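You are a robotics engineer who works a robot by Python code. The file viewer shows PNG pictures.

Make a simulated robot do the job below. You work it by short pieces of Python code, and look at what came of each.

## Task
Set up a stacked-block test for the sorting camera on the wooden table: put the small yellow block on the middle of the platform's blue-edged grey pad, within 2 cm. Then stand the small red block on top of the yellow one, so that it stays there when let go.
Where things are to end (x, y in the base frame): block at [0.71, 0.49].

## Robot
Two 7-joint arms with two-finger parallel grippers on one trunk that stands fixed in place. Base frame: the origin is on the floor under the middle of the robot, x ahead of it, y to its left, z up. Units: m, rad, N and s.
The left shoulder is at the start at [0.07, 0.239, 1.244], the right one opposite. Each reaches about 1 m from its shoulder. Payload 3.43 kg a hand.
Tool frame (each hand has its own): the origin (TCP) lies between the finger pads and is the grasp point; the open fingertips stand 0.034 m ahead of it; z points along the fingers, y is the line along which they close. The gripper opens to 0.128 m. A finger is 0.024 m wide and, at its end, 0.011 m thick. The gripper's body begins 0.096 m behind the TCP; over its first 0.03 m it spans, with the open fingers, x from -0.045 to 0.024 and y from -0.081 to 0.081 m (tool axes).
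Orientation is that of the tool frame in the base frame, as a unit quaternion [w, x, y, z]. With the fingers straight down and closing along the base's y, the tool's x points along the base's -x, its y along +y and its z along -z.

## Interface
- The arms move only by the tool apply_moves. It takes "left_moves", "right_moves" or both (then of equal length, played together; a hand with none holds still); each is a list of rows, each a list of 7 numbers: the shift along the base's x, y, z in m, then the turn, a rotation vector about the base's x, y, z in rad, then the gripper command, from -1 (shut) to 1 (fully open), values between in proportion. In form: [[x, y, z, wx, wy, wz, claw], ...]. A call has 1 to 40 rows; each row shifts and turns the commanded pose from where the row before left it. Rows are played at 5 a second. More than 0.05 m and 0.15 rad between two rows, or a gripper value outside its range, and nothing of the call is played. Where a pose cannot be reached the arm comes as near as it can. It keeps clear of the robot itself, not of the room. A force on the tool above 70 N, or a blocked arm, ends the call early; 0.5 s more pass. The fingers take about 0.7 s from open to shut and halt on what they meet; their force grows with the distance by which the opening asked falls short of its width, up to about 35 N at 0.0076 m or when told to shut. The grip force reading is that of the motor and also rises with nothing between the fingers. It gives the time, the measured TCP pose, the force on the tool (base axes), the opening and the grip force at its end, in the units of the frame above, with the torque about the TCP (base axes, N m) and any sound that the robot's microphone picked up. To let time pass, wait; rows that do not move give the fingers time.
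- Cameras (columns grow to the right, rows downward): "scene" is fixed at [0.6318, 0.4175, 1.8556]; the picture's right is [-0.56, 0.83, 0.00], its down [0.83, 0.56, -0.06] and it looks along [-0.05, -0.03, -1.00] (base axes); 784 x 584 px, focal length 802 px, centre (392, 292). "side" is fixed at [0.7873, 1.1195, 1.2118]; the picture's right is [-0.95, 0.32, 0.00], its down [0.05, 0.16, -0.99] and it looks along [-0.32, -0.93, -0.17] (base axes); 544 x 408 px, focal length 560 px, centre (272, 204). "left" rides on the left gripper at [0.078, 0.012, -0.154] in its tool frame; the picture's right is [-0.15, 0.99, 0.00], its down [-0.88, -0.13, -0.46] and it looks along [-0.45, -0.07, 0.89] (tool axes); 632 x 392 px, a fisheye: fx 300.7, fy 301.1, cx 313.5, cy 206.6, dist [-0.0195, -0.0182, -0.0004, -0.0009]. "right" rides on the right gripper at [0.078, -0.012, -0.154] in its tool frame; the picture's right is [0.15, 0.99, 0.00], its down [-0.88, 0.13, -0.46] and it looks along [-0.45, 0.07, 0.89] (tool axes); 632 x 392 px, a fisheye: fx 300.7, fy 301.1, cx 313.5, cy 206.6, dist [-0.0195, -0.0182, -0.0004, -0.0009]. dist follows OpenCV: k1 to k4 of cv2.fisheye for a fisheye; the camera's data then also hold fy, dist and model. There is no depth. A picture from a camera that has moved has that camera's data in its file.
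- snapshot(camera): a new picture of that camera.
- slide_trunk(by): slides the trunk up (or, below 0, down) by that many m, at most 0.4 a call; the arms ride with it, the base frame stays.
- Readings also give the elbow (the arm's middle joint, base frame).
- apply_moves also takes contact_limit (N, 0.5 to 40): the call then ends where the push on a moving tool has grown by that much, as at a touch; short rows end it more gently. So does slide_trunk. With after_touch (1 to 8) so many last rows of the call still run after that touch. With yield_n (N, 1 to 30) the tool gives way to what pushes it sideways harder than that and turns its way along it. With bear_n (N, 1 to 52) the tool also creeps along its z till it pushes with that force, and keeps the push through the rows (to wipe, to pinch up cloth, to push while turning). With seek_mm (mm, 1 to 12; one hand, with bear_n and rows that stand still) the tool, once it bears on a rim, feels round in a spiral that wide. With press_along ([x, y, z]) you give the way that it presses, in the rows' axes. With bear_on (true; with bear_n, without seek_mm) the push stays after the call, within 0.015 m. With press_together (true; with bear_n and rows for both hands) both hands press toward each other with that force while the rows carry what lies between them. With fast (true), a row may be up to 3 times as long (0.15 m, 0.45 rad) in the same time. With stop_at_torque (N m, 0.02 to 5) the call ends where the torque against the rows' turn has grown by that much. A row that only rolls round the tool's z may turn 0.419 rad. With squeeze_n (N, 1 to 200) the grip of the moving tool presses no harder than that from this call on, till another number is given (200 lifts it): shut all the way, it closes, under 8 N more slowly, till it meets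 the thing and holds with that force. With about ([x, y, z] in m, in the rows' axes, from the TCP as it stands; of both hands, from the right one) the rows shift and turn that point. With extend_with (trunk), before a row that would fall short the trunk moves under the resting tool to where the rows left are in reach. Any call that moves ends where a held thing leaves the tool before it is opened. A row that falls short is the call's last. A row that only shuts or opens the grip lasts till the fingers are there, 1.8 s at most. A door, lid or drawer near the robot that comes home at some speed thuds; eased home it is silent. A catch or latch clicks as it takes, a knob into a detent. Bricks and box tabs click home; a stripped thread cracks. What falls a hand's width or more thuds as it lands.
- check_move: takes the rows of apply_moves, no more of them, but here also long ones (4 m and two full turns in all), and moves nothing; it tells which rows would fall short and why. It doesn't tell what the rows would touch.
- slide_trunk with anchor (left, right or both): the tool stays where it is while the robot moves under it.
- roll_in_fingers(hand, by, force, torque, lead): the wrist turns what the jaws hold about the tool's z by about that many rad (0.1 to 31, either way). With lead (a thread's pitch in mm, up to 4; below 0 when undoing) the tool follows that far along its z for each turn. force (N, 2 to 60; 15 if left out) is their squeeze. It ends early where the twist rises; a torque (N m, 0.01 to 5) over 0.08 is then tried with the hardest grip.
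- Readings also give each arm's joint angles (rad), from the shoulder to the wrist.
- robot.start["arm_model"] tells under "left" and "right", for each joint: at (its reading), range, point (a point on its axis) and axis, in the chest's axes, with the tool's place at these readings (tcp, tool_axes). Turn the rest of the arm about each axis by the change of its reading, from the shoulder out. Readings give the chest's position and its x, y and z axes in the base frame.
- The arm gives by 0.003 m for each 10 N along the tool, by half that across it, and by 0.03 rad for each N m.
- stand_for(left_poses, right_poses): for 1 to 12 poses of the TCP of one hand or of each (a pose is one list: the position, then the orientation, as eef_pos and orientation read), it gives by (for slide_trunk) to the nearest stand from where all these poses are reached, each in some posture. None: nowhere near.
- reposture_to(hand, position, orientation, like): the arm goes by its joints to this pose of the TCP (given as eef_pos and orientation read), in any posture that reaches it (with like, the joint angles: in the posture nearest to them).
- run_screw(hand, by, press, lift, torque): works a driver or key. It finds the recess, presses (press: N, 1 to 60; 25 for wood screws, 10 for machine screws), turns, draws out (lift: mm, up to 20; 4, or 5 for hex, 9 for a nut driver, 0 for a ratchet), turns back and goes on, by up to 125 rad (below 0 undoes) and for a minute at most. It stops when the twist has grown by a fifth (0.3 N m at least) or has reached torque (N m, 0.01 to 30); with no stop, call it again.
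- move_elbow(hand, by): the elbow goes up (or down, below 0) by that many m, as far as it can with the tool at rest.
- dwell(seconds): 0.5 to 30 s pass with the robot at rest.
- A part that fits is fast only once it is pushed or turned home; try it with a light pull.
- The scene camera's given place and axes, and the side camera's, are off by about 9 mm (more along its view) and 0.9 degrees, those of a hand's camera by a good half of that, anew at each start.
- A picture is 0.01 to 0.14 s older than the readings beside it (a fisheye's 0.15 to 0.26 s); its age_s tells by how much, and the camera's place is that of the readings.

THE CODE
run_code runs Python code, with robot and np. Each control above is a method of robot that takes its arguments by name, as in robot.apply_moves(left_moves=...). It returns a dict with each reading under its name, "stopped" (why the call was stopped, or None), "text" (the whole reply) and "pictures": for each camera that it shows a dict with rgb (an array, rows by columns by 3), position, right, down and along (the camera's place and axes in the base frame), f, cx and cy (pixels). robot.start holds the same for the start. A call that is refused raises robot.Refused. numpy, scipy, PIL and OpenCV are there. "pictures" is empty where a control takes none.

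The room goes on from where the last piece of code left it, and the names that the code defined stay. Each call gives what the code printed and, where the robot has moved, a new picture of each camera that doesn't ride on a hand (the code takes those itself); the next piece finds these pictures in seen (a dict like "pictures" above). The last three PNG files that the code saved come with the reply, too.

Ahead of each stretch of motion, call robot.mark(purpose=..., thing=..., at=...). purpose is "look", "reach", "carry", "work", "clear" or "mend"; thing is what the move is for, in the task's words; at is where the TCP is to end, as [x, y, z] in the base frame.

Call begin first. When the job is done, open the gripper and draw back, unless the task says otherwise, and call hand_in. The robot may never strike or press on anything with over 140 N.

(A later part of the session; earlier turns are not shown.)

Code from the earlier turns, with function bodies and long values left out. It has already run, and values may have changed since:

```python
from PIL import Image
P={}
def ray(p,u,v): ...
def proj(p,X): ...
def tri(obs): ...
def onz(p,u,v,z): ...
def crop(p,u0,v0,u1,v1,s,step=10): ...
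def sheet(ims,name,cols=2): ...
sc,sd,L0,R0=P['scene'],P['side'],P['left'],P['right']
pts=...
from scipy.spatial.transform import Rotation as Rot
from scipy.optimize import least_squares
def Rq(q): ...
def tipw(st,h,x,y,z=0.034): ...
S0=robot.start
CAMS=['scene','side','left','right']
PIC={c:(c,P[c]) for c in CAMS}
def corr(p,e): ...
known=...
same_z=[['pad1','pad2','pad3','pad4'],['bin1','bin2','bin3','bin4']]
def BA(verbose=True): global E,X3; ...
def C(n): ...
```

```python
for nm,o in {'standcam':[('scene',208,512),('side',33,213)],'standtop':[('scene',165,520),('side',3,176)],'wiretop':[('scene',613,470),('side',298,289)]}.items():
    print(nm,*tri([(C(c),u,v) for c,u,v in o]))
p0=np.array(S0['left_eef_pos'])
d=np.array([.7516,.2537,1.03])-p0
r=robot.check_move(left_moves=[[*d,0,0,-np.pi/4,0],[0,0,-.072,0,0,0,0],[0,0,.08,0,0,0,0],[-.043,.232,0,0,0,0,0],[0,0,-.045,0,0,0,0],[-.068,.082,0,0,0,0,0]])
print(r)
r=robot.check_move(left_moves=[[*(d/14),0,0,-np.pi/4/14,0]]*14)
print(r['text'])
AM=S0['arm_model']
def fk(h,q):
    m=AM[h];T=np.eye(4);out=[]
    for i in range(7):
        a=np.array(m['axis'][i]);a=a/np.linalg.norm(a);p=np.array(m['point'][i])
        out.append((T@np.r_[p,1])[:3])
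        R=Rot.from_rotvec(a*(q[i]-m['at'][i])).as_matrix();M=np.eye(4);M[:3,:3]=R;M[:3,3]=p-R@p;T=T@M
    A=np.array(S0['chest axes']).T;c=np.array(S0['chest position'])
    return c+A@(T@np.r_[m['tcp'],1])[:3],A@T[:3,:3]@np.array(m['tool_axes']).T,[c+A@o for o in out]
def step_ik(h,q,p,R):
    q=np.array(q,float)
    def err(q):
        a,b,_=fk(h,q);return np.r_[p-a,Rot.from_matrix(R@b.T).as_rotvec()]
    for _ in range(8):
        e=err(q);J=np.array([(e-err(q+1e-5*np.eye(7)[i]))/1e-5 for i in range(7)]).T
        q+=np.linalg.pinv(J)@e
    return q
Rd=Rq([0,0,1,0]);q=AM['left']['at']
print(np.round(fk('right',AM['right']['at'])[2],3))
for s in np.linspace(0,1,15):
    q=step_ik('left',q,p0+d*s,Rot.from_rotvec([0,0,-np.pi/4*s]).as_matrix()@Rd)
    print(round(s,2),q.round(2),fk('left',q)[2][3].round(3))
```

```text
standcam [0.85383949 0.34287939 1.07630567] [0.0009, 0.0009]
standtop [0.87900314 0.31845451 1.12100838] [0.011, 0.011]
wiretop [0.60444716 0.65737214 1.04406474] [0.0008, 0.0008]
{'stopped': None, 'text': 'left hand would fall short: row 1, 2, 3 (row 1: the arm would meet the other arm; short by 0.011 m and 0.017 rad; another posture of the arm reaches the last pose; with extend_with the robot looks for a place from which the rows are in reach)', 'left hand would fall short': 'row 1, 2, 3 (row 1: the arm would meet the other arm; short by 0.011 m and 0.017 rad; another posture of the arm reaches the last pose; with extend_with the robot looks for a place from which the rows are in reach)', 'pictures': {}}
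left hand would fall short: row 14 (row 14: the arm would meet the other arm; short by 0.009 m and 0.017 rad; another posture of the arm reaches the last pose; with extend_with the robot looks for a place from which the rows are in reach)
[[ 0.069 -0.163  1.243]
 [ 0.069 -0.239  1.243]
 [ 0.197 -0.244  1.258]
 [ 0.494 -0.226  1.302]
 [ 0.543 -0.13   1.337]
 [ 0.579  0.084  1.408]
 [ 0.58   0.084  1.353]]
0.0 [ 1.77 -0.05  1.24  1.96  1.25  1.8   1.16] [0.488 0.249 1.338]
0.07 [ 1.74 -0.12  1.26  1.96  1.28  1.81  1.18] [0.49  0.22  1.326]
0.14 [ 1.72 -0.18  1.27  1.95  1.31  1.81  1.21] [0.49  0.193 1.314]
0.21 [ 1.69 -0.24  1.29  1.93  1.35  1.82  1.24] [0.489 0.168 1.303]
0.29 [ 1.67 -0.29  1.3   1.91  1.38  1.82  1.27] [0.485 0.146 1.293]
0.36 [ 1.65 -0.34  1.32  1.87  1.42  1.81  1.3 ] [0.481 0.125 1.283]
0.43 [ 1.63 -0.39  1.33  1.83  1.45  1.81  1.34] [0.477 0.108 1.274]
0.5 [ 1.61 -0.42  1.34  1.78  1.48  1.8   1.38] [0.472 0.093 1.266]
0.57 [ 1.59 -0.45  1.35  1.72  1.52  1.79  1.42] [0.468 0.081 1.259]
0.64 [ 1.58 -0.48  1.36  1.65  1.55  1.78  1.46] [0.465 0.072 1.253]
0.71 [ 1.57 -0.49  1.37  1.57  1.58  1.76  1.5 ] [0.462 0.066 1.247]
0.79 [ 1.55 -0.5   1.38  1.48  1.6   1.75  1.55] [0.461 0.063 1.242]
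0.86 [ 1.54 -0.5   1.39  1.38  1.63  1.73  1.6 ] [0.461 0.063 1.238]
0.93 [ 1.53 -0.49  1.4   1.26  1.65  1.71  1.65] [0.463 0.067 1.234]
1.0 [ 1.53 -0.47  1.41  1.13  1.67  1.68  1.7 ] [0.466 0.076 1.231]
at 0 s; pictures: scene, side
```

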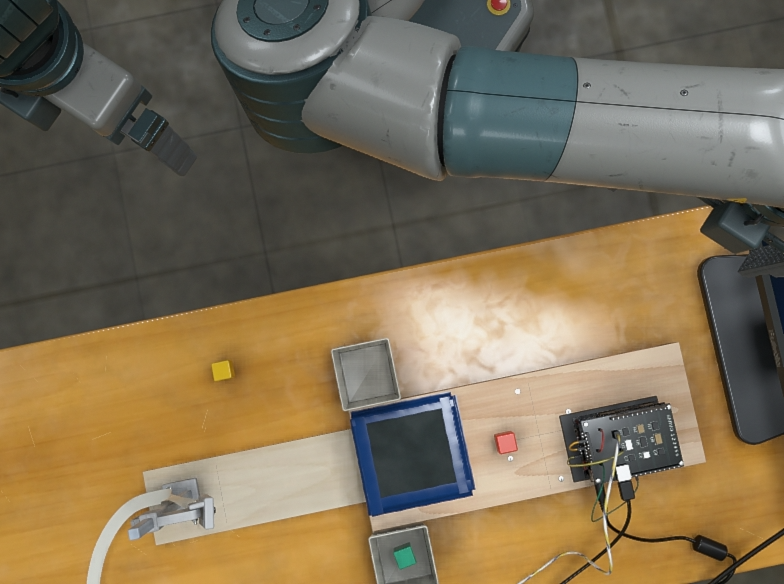

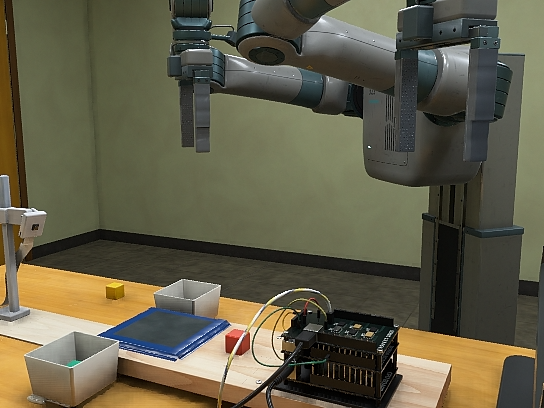

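```python
def claw(w): return float(np.clip(2*w/0.128-1,-1,1))
def ease(n):
    t=np.linspace(0,1,n+1); return 0.5-0.5*np.cos(np.pi*t)
def bez(cp,n):
    cp=np.array(cp,float);T=np.linspace(0,1,400);from math import comb
    m=len(cp)-1;B=sum(comb(m,i)*((1-T)**(m-i)*T**i)[:,None]*cp[i] for i in range(m+1))
    L=np.r_[0,np.cumsum(np.linalg.norm(np.diff(B,axis=0),axis=1))];s=ease(n)*L[-1]
    return np.array([np.interp(s,L,B[:,k]) for k in range(3)]).T
def rows(cp,n,rot=(0,0,0),g0=1,g1=None):
    g1=g0 if g1 is None else g1
    Q=bez(cp,n);s=ease(n)
    return [[*map(float,Q[i+1]-Q[i]),*map(float,np.array(rot)*(s[i+1]-s[i])),float(g0+(g1-g0)*s[i+1])] for i in range(n)]
hovY=np.array([.7516,.2537,1.005])
Lr=rows([p0,[.58,.40,1.17],hovY+[0,0,.11],hovY],18,(0,0,-np.pi/4),1,claw(.052))
pr=np.array(S0['right_eef_pos'])
Rr=rows([pr,pr+[-.02,-.14,0]],10)+[[0,0,0,0,0,0,1]]*8
print(max(np.linalg.norm(np.array(Lr)[:,:3],axis=1)))
ext=[[0,0,-.047,0,0,0,0],[0,0,.08,0,0,0,0],[-.043,.232,0,0,0,0,0],[0,0,-.045,0,0,0,0],[-.068,.082,0,0,0,0,0]]
print(robot.check_move(left_moves=Lr+ext,right_moves=Rr+[[0,0,0,0,0,0,1]]*5)['text'])
```

```text
0.04693564909744897
left hand would fall short: row 10, 11, 12, 13, 14, 15, 16, 17, 18 (row 10: joint 2, 6 at its end (1 is at the shoulder); short by 0.012 m and 0.017 rad; another posture of the arm reaches the last pose; with extend_with the robot looks for a place from which the rows are in reach)
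at 0 s; pictures: scene, side
```

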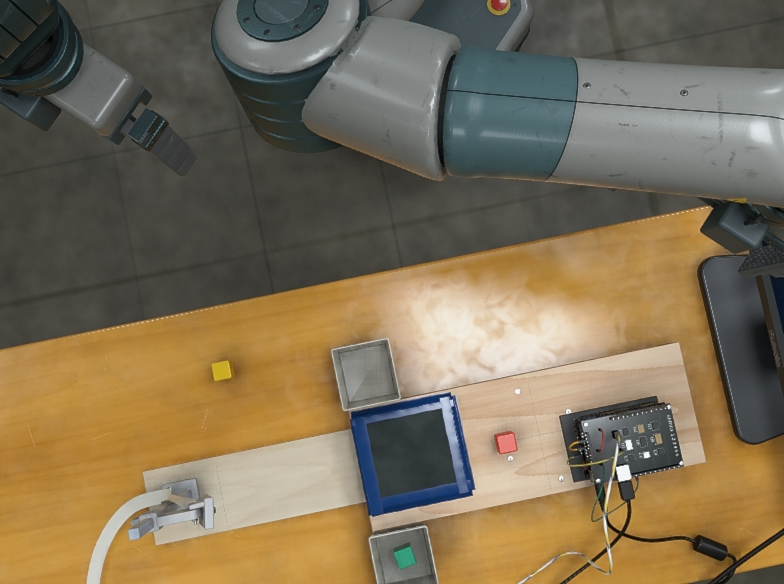

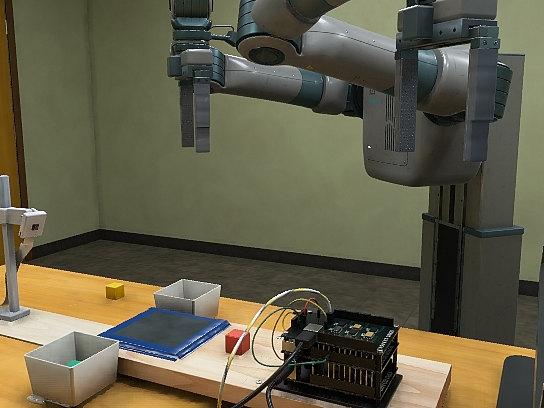

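```python
cands={'A':[p0,[.62,.45,1.10],hovY+[0,0.02,.06],hovY],
'B':[p0,[.60,.42,1.09],hovY+[-.02,0.02,.05],hovY],
'C':[p0,[.68,.48,1.10],hovY+[-.01,0.05,.05],hovY],
'D':[p0,hovY+[-.03,0.03,.04],hovY]}
for k,cp in cands.items():
    Lr=rows(cp,18,(0,0,-np.pi/4),1,claw(.052))
    print(k,robot.check_move(left_moves=Lr+ext,right_moves=Rr+[[0,0,0,0,0,0,1]]*5)['text'])
    print(bez(cp,18).round(3)[6:].tolist())
# null-space margin at key poses
Rg=Rot.from_rotvec([0,0,-np.pi/4]).as_matrix()@Rd
for p in ([.7516,.2537,1.05],[.7516,.2537,1.005],[.7516,.2537,.958]):
    for q2 in(-.38,-.33,-.28):
        def f(x):
            a,b,_=fk('left',x);return np.r_[a-p,Rot.from_matrix(Rg@b.T).as_rotvec(),x[1]-q2]
        s=least_squares(f,q);print(p,s.x.round(2),fk('left',s.x)[2][3].round(3))
```

```text
A every row is in reach
[[0.497, 0.5, 1.149], [0.529, 0.478, 1.137], [0.563, 0.453, 1.124], [0.598, 0.426, 1.111], [0.63, 0.398, 1.098], [0.661, 0.369, 1.084], [0.688, 0.341, 1.071], [0.711, 0.315, 1.058], [0.729, 0.292, 1.045], [0.742, 0.273, 1.031], [0.749, 0.261, 1.019], [0.751, 0.255, 1.009], [0.752, 0.254, 1.005]]
B every row is in reach
[[0.487, 0.49, 1.146], [0.517, 0.467, 1.132], [0.549, 0.441, 1.119], [0.582, 0.414, 1.105], [0.614, 0.387, 1.091], [0.645, 0.359, 1.078], [0.673, 0.333, 1.065], [0.698, 0.309, 1.052], [0.718, 0.288, 1.04], [0.734, 0.272, 1.028], [0.745, 0.261, 1.017], [0.75, 0.255, 1.008], [0.752, 0.254, 1.005]]
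C every row is in reach
[[0.508, 0.516, 1.151], [0.544, 0.498, 1.139], [0.581, 0.476, 1.125], [0.617, 0.451, 1.11], [0.65, 0.422, 1.096], [0.679, 0.392, 1.081], [0.703, 0.36, 1.066], [0.722, 0.33, 1.052], [0.735, 0.304, 1.038], [0.744, 0.282, 1.026], [0.749, 0.266, 1.015], [0.751, 0.257, 1.008], [0.752, 0.254, 1.005]]
D left hand would fall short: row 11, 12, 13, 14, 15, 16, 17, 18, 19, 20 (row 11: joint 2, 6 at its end (1 is at the shoulder); short by 0.011 m and 0.017 rad; another posture of the arm reaches the last pose; with extend_with the robot looks for a place from which the rows are in reach)
[[0.481, 0.482, 1.149], [0.511, 0.458, 1.136], [0.542, 0.432, 1.122], [0.574, 0.405, 1.107], [0.606, 0.379, 1.091], [0.637, 0.353, 1.076], [0.665, 0.329, 1.061], [0.691, 0.307, 1.047], [0.713, 0.288, 1.034], [0.73, 0.273, 1.023], [0.743, 0.262, 1.014], [0.749, 0.256, 1.008], [0.752, 0.254, 1.005]]
[0.7516, 0.2537, 1.05] [ 1.34 -0.38  0.92  1.12  2.04  1.96  1.78] [0.471 0.105 1.171]
[0.7516, 0.2537, 1.05] [ 1.28 -0.33  0.76  1.12  2.19  2.04  1.83] [0.472 0.122 1.149]
[0.7516, 0.2537, 1.05] [ 1.24 -0.28  0.62  1.12  2.33  2.11  1.89] [0.472 0.139 1.133]
[0.7516, 0.2537, 1.005] [ 1.27 -0.38  0.91  1.13  2.08  1.91  1.79] [0.464 0.105 1.143]
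[0.7516, 0.2537, 1.005] [ 1.21 -0.33  0.75  1.13  2.23  1.99  1.84] [0.464 0.122 1.122]
[0.7516, 0.2537, 1.005] [ 1.17 -0.28  0.62  1.13  2.36  2.05  1.9 ] [0.464 0.139 1.106]
[0.7516, 0.2537, 0.958] [ 1.21 -0.38  0.92  1.12  2.11  1.85  1.8 ] [0.457 0.105 1.118]
[0.7516, 0.2537, 0.958] [ 1.15 -0.33  0.76  1.12  2.26  1.92  1.86] [0.456 0.122 1.097]
[0.7516, 0.2537, 0.958] [ 1.11 -0.28  0.63  1.12  2.39  1.98  1.92] [0.454 0.14  1.081]
at 0 s; pictures: scene, side
```

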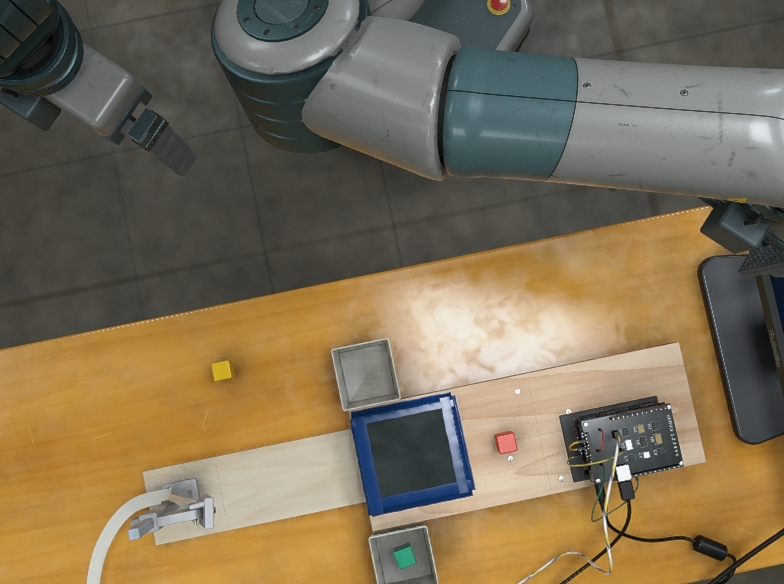

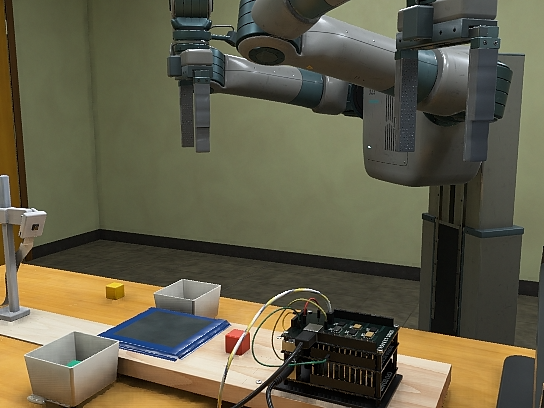

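```python
gO=claw(.052)
Lr=rows(cands['A'],18,(0,0,-np.pi/4),1,gO)
robot.mark(purpose='reach',thing='small yellow block',at=[.7516,.2537,.958])
r=robot.apply_moves(left_moves=Lr,right_moves=Rr);print(r['text']);st1=r
cmd=hovY.copy()
def snap(name,c):
    PIC[name]=(c,robot.snapshot(camera=c)['pictures'][c]);return PIC[name][1]
p=snap('L1','left');Image.fromarray(p['rgb']).resize((1264,784),Image.BICUBIC).save('left.png')
u,v=proj(C('L1'),X3['ytop']);print(u,v)
crop(p,int(u)-40,int(v)-45,int(u)+40,int(v)+35,12).save('a.png')
snap('D1','side');snap('S1','scene')
crop(PIC['D1'][1],75,230,155,310,12).save('b.png')
```

```text
time: 5.1
left_eef_pos: [0.7506, 0.2536, 1.0052]
left_orientation: [0.0, 0.382, 0.924, -0.002]
left_force: [0.3, 0.5, 0.8]
left_torque: [0.03, -0.02, -0.01]
left_opening: 0.054
left_grasp_force: 0.0
left_joint angles: [1.304, -0.419, 0.998, 1.18, 1.998, 1.883, 1.74]
left_elbow: [0.4608, 0.0914, 1.1543]
right_eef_pos: [0.567, -0.0554, 1.1693]
right_orientation: [-0.001, 0.0, 1.0, 0.0]
right_force: [-0.1, -0.3, 0.0]
right_torque: [0.0, 0.01, 0.02]
right_opening: 0.1283
right_grasp_force: 0.1
right_joint angles: [1.792, 0.391, -1.426, 1.742, -1.328, 1.759, -1.754]
right_elbow: [0.4663, -0.3724, 1.3382]
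left joints allow a turn about the tool's z of: [4.712, -1.222]
right joints allow a turn about the tool's z of: [5.411, -1.222]
trunk travel left (down, up): [-0.724, 0.216]
chest position: [0.005, -0.0003, 1.2429]
chest axes: [[1.0, 0.0, -0.0049], [0.0, 1.0, 0.0005], [0.0049, -0.0005, 1.0]]
317.1059294951511 160.32793351548162
at 5 s; pictures: scene, side, left.png, a.png, b.png
```

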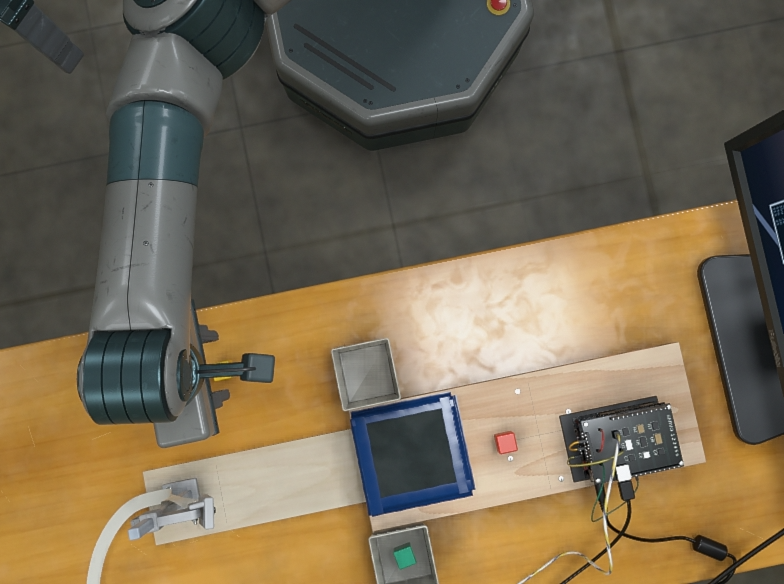

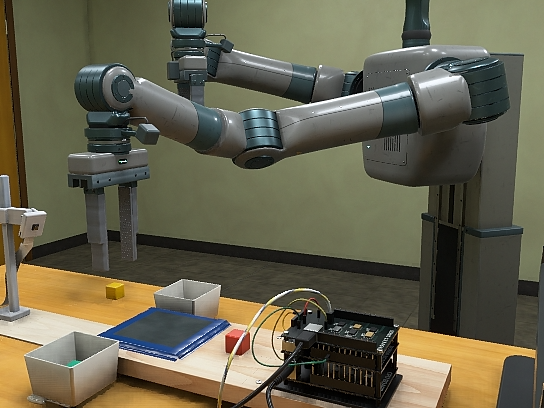

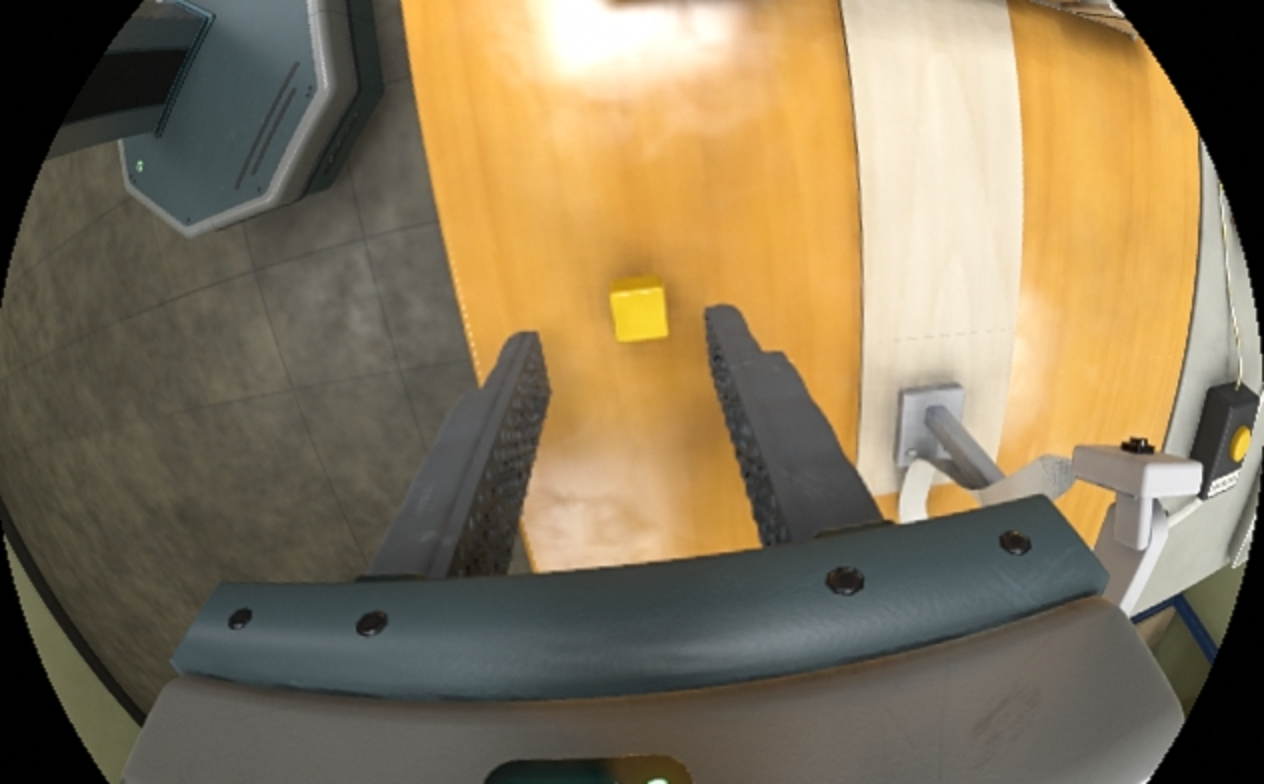

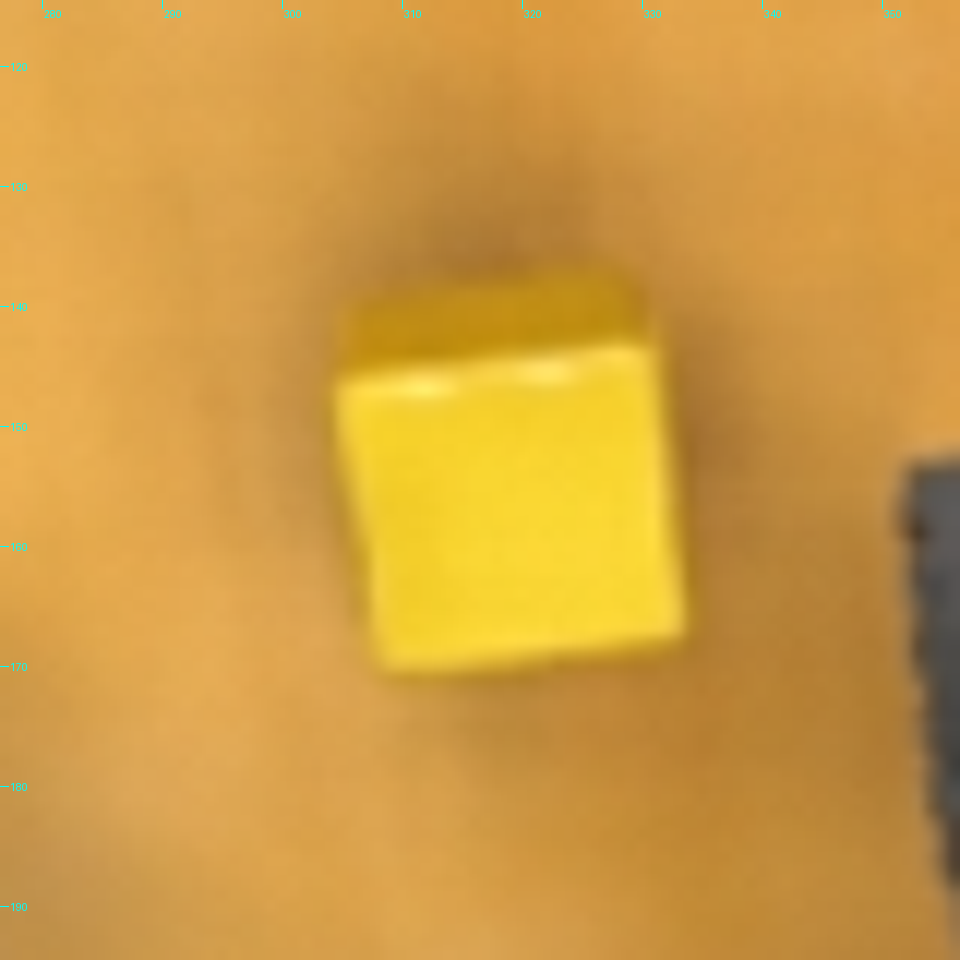

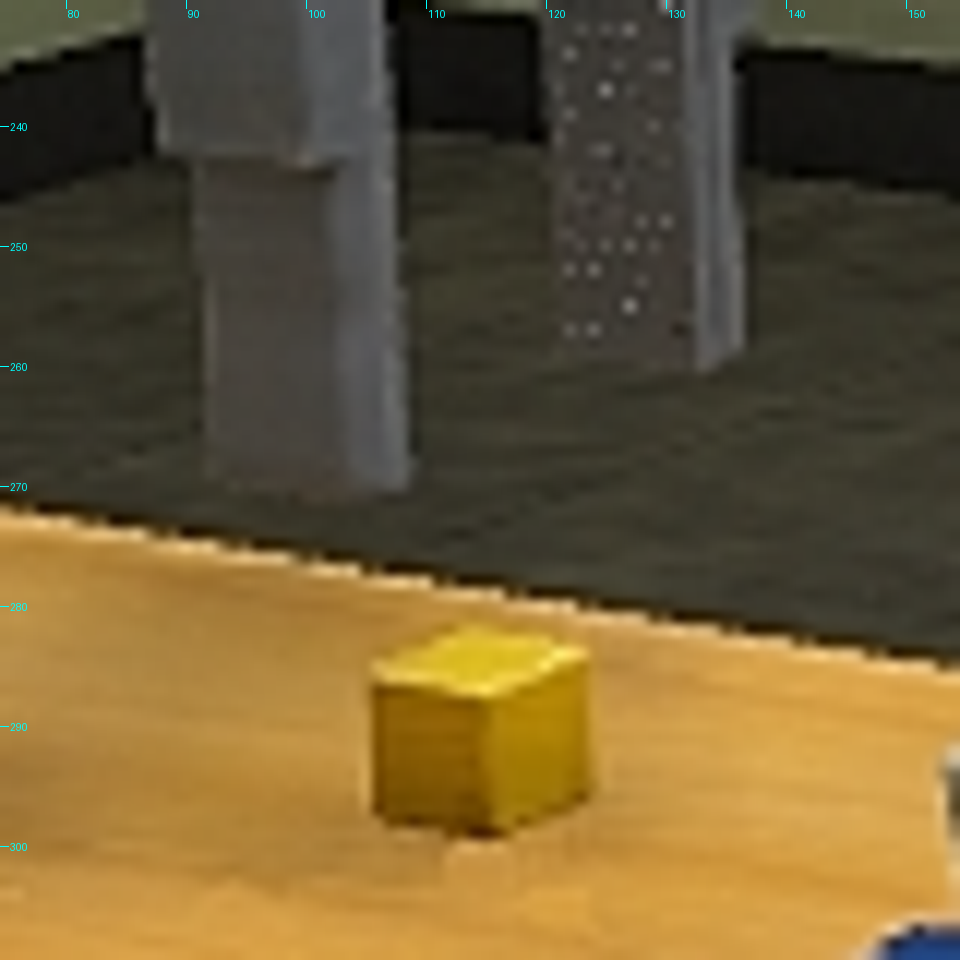

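```python
yc=[(304.3,146),(331.2,143),(333.8,167.6),(308,170.8)]
pts['ytop'].append(('L1',319.4,157.1))
for x,y in [(.012,-.027),(-.012,-.027),(.012,.027),(-.012,.027)]:
    X=tipw(st1,'left',x,y);print(x,y,proj(C('D1'),X).round(1),proj(C('L1'),X).round(1))
known+=[('D1',132.5,260.5,tipw(st1,'left',.012,-.027)),('D1',121.3,259.3,tipw(st1,'left',-.012,-.027)),('D1',108.8,270,tipw(st1,'left',.012,.027)),
('L1',351.8,153,tipw(st1,'left',.012,.027))]
BA()
W=np.array([onz(C('L1'),u,v,X3['ytop'][2]) for u,v in yc]);D=np.roll(W,-1,0)-W
print(W.mean(0),np.linalg.norm(D,axis=1).round(4),np.degrees(np.arctan2(D[:,1],D[:,0])).round(1))
# height of block from the side picture
o=W[np.argmax(W[:,1])];print([ (h,proj(C('side'),o-[0,0,h]).round(1)) for h in (0,.02,.021)])
print('stand cam',tri([(C('L1'),537,224),(C('scene'),213,497),(C('side'),46,212)]))
```

```text
0.012 -0.027 [131.9 261.4] [272.3 164. ]
-0.012 -0.027 [120.  259.7] [279.2 196.6]
0.012 0.027 [108.4 270.5] [354.5 152.9]
-0.012 0.027 [ 96.1 268.5] [357.7 186.5]
cost 33.928115815222014 140 2.139199013611395
scene [-0.0065 -0.0102 -0.0076  0.0149  0.0018  0.0097]
side [-0.0049 -0.0015 -0.0152 -0.0037  0.0069  0.0015]
left [ 0.0009  0.0051  0.0047 -0.006  -0.003  -0.0027]
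right [-0.0045 -0.0066  0.007   0.007   0.0042 -0.005 ]
ytop [0.7522 0.256  0.9384] [0.0006 0.0006 0.0012]
rtop [0.6409 0.5684 0.9681] [0.0009 0.001  0.0012]
pad1 [0.7091 0.4273 0.9526] [0.0009 0.001  0.0011]
pad2 [0.6509 0.4884 0.9525] [0.0009 0.001  0.0011]
pad3 [0.7083 0.5467 0.9528] [0.001  0.0011 0.0011]
pad4 [0.7693 0.4859 0.9527] [0.001  0.001  0.0011]
bin1 [0.6614 0.3499 0.967 ] [0.0008 0.0009 0.0009]
bin2 [0.6169 0.3948 0.9671] [0.0008 0.0009 0.0009]
bin3 [0.6649 0.443  0.967 ] [0.0008 0.0009 0.0009]
bin4 [0.71   0.3979 0.967 ] [0.0008 0.0009 0.0009]
[0.75194575 0.25668552 0.93843514] [0.0203 0.0199 0.0201 0.0202] [  43.8  -46.1 -135.2  134.4]
[(0, array([115.3, 288. ])), (0.02, array([116. , 300.4])), (0.021, array([116., 301.]))]
stand cam (array([0.83743117, 0.33324318, 1.06574066]), [0.012, 0.007, 0.009])
at 5 s; pictures: none, as the robot has not moved
```

```python
robot.mark(purpose='reach',thing='small yellow block',at=[.7518,.2566,.9575])
r=robot.apply_moves(left_moves=rows([[0,0,0],[.0008,.003,-.0475]],5,g0=gO));print(r['text'])
p=snap('L2','left');snap('D2','side');st2=r
sheet([crop(p,255,115,375,235,6),crop(PIC['D2'][1],75,240,155,320,9)],'a.png')
print(proj(C('L2'),X3['ytop']))
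```

```text
time: 6.5
left_eef_pos: [0.7503, 0.2555, 0.959]
left_orientation: [-0.001, 0.382, 0.924, -0.002]
left_force: [0.1, -0.2, -0.8]
left_torque: [0.01, -0.03, 0.01]
left_opening: 0.054
left_grasp_force: 0.0
left_joint angles: [1.248, -0.417, 1.025, 1.168, 2.021, 1.812, 1.747]
left_elbow: [0.4566, 0.0892, 1.1305]
right_eef_pos: [0.567, -0.0554, 1.1693]
right_orientation: [-0.001, 0.0, 1.0, 0.0]
right_force: [-0.4, 0.0, 0.3]
right_torque: [-0.02, 0.0, -0.01]
right_opening: 0.1283
right_grasp_force: 0.0
right_joint angles: [1.792, 0.391, -1.426, 1.742, -1.328, 1.759, -1.754]
right_elbow: [0.4663, -0.3724, 1.3382]
left joints allow a turn about the tool's z of: [4.887, -1.222]
trunk travel left (down, up): [-0.724, 0.216]
chest position: [0.0051, -0.0002, 1.2429]
chest axes: [[1.0, 0.0, -0.005], [0.0, 1.0, 0.0004], [0.005, -0.0004, 1.0]]
[316.50510028 184.53157421]
at 7 s; pictures: scene, side, a.png
```

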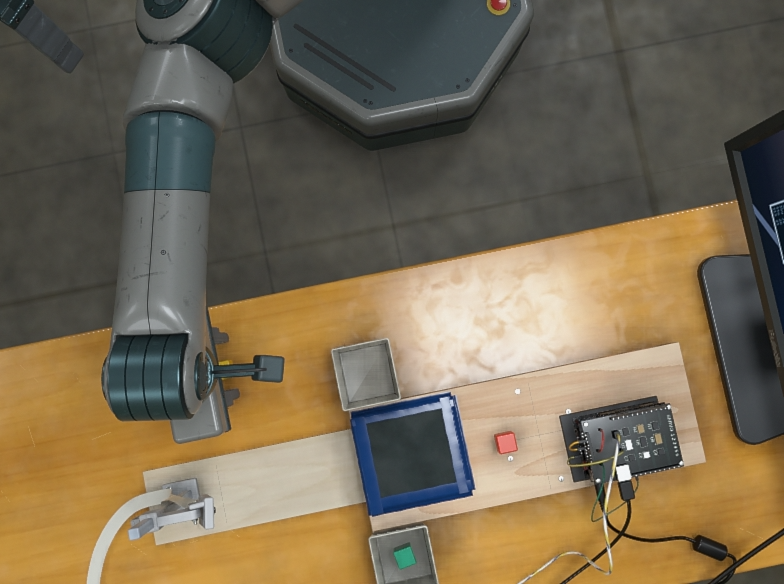

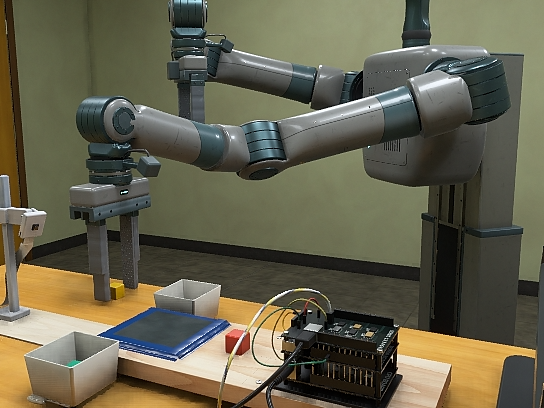

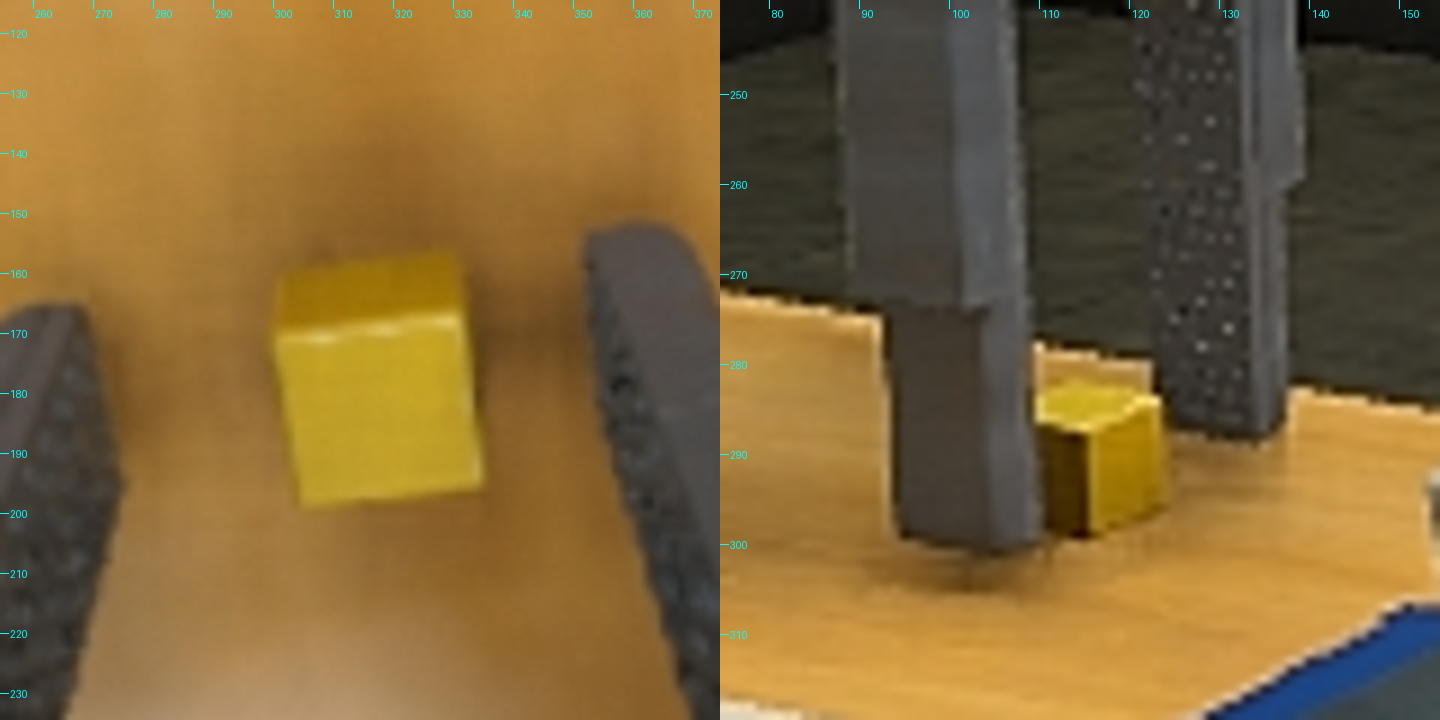

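```python
r=robot.apply_moves(left_moves=[[.0015,.0015,-.001,0,0,0,claw(.04)],[0,0,0,0,0,0,-1]],squeeze_n=15);print(r['text']);st3=r
p=snap('L3','left');snap('D3','side')
sheet([crop(p,255,115,375,235,6),crop(PIC['D3'][1],75,240,155,320,9)],'a.png')
a=np.array(r['left_eef_pos']);pad=np.mean([X3['pad%d'%i] for i in (1,2,3,4)],0);print(pad)
hovP=np.array([pad[0],pad[1],pad[2]+(a[2]-.919)+.014])
cp=[a,a+[0,0,.11],hovP+[0,-.02,.06],hovP];print(bez(cp,13).round(3))
Lr=rows(cp,13,g0=-1);print(robot.check_move(left_moves=Lr)['text'])
```

```text
time: 8.8
left_eef_pos: [0.7513, 0.2574, 0.9571]
left_orientation: [0.001, 0.381, 0.925, 0.001]
left_force: [-0.5, 0.7, 0.1]
left_torque: [-0.03, 0.03, 0.01]
left_opening: 0.0204
left_grasp_force: 13.3
left_joint angles: [1.246, -0.417, 1.023, 1.164, 2.019, 1.803, 1.749]
left_elbow: [0.4579, 0.0897, 1.133]
right_eef_pos: [0.567, -0.0554, 1.1693]
right_orientation: [-0.001, 0.0, 1.0, 0.0]
right_force: [-0.1, 0.4, -0.2]
right_torque: [0.0, -0.01, -0.02]
right_opening: 0.1283
right_grasp_force: 0.0
right_joint angles: [1.792, 0.391, -1.426, 1.742, -1.328, 1.759, -1.754]
right_elbow: [0.4663, -0.3724, 1.3382]
left joints allow a turn about the tool's z of: [4.887, -1.222]
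trunk travel left (down, up): [-0.724, 0.216]
chest position: [0.0051, -0.0002, 1.2429]
chest axes: [[1.0, 0.0, -0.0049], [0.0, 1.0, 0.0004], [0.0049, -0.0004, 1.0]]
[0.70940454 0.48706281 0.952645  ]
[[0.751 0.257 0.957]
 [0.751 0.258 0.961]
 [0.751 0.259 0.974]
 [0.75  0.266 0.992]
 [0.746 0.282 1.013]
 [0.741 0.308 1.03 ]
 [0.735 0.34  1.041]
 [0.729 0.374 1.045]
 [0.722 0.408 1.045]
 [0.717 0.438 1.04 ]
 [0.713 0.462 1.03 ]
 [0.71  0.478 1.019]
 [0.709 0.485 1.009]
 [0.709 0.487 1.005]]
every row is in reach
at 9 s; pictures: scene, side, a.png
```

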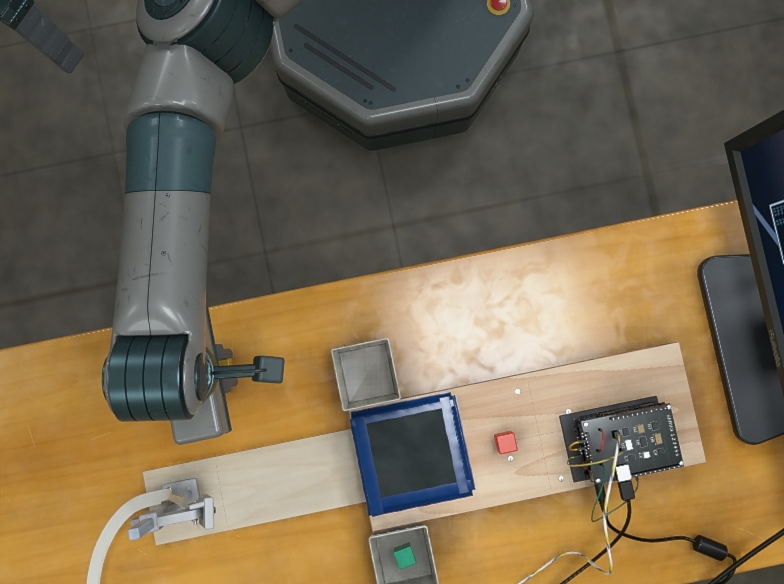

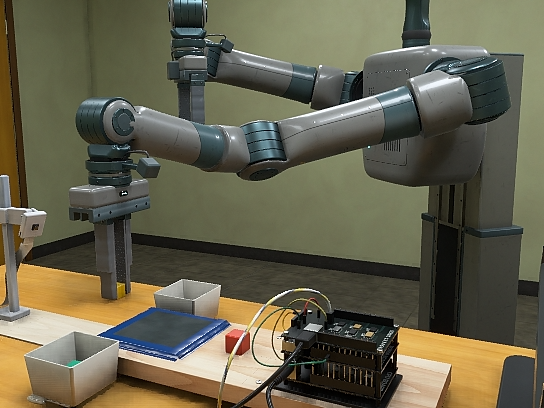

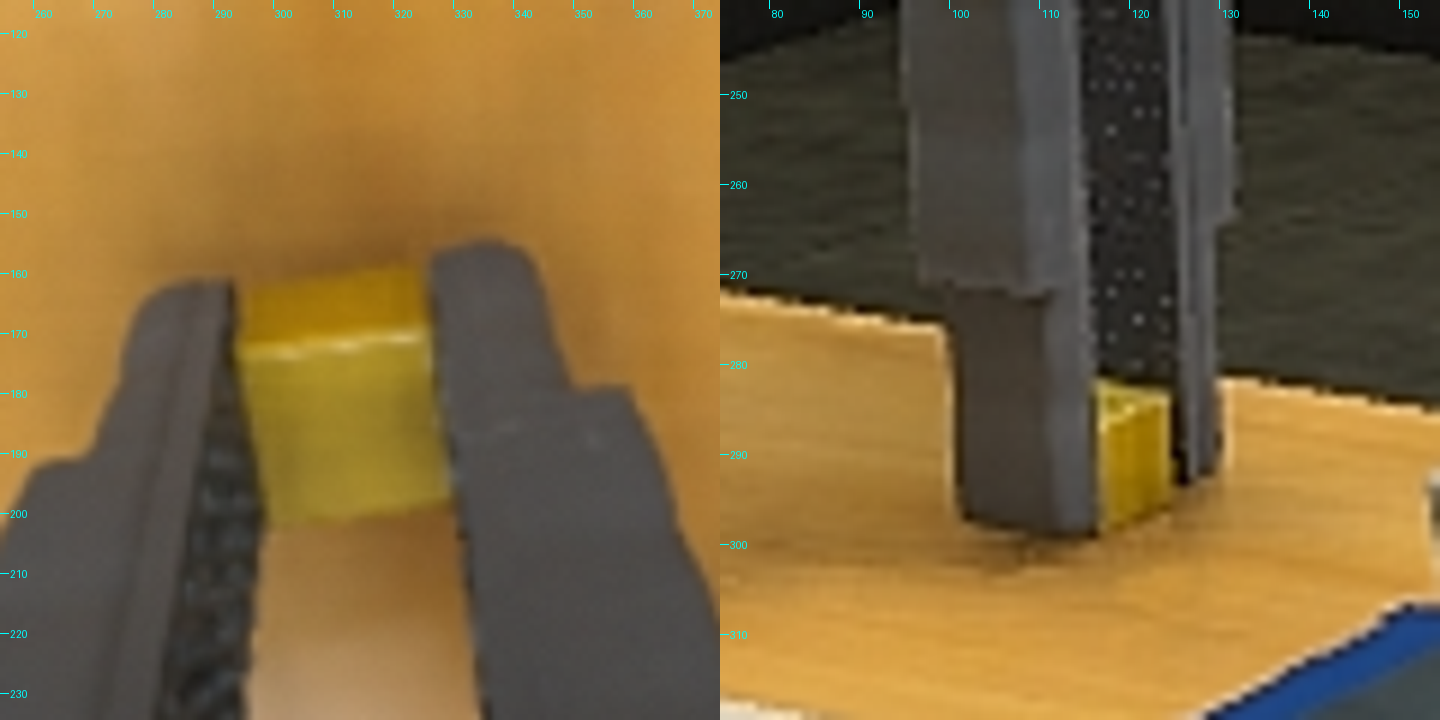

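```python
hovP=np.array([.7095,.488,1.004])
cp=[a,a+[-.005,0,.11],hovP+[-.015,-.03,.06],hovP]
Lr=rows(cp,13,g0=-1);t=robot.check_move(left_moves=Lr)['text'];print(t)
if 'every row' in t:
    robot.mark(purpose='carry',thing='small yellow block',at=[.7095,.488,.991])
    r=robot.apply_moves(left_moves=Lr);print(r['text']);st4=r
    p=snap('L4','left');snap('D4','side');snap('S4','scene')
    Image.fromarray(p['rgb']).resize((1264,784),Image.BICUBIC).save('left.png')
    crop(p,210,0,420,260,5,20).save('a.png')
    crop(PIC['D4'][1],90,270,260,370,7).save('b.png')
```

```text
every row is in reach
time: 11.9
left_eef_pos: [0.7092, 0.4889, 1.0037]
left_orientation: [-0.001, 0.382, 0.924, -0.001]
left_force: [-0.2, 0.6, 0.0]
left_torque: [-0.05, -0.02, -0.02]
left_opening: 0.0204
left_grasp_force: 12.7
left_joint angles: [1.426, -0.101, 1.285, 1.133, 1.82, 1.751, 1.37]
left_elbow: [0.4961, 0.2262, 1.1923]
right_eef_pos: [0.5648, -0.0548, 1.1696]
right_orientation: [-0.001, 0.0, 1.0, -0.001]
right_force: [-0.7, 0.5, -0.2]
right_torque: [-0.01, 0.02, 0.02]
right_opening: 0.1283
right_grasp_force: 0.0
right_joint angles: [1.792, 0.393, -1.426, 1.742, -1.328, 1.759, -1.754]
right_elbow: [0.4663, -0.3724, 1.3382]
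left joints allow a turn about the tool's z of: [4.538, -1.571]
trunk travel left (down, up): [-0.724, 0.216]
chest position: [0.0058, 0.0013, 1.2433]
chest axes: [[1.0, 0.0, -0.005], [0.0, 1.0, -0.0004], [0.005, 0.0004, 1.0]]
at 12 s; pictures: scene, side, left.png, a.png, b.png
```

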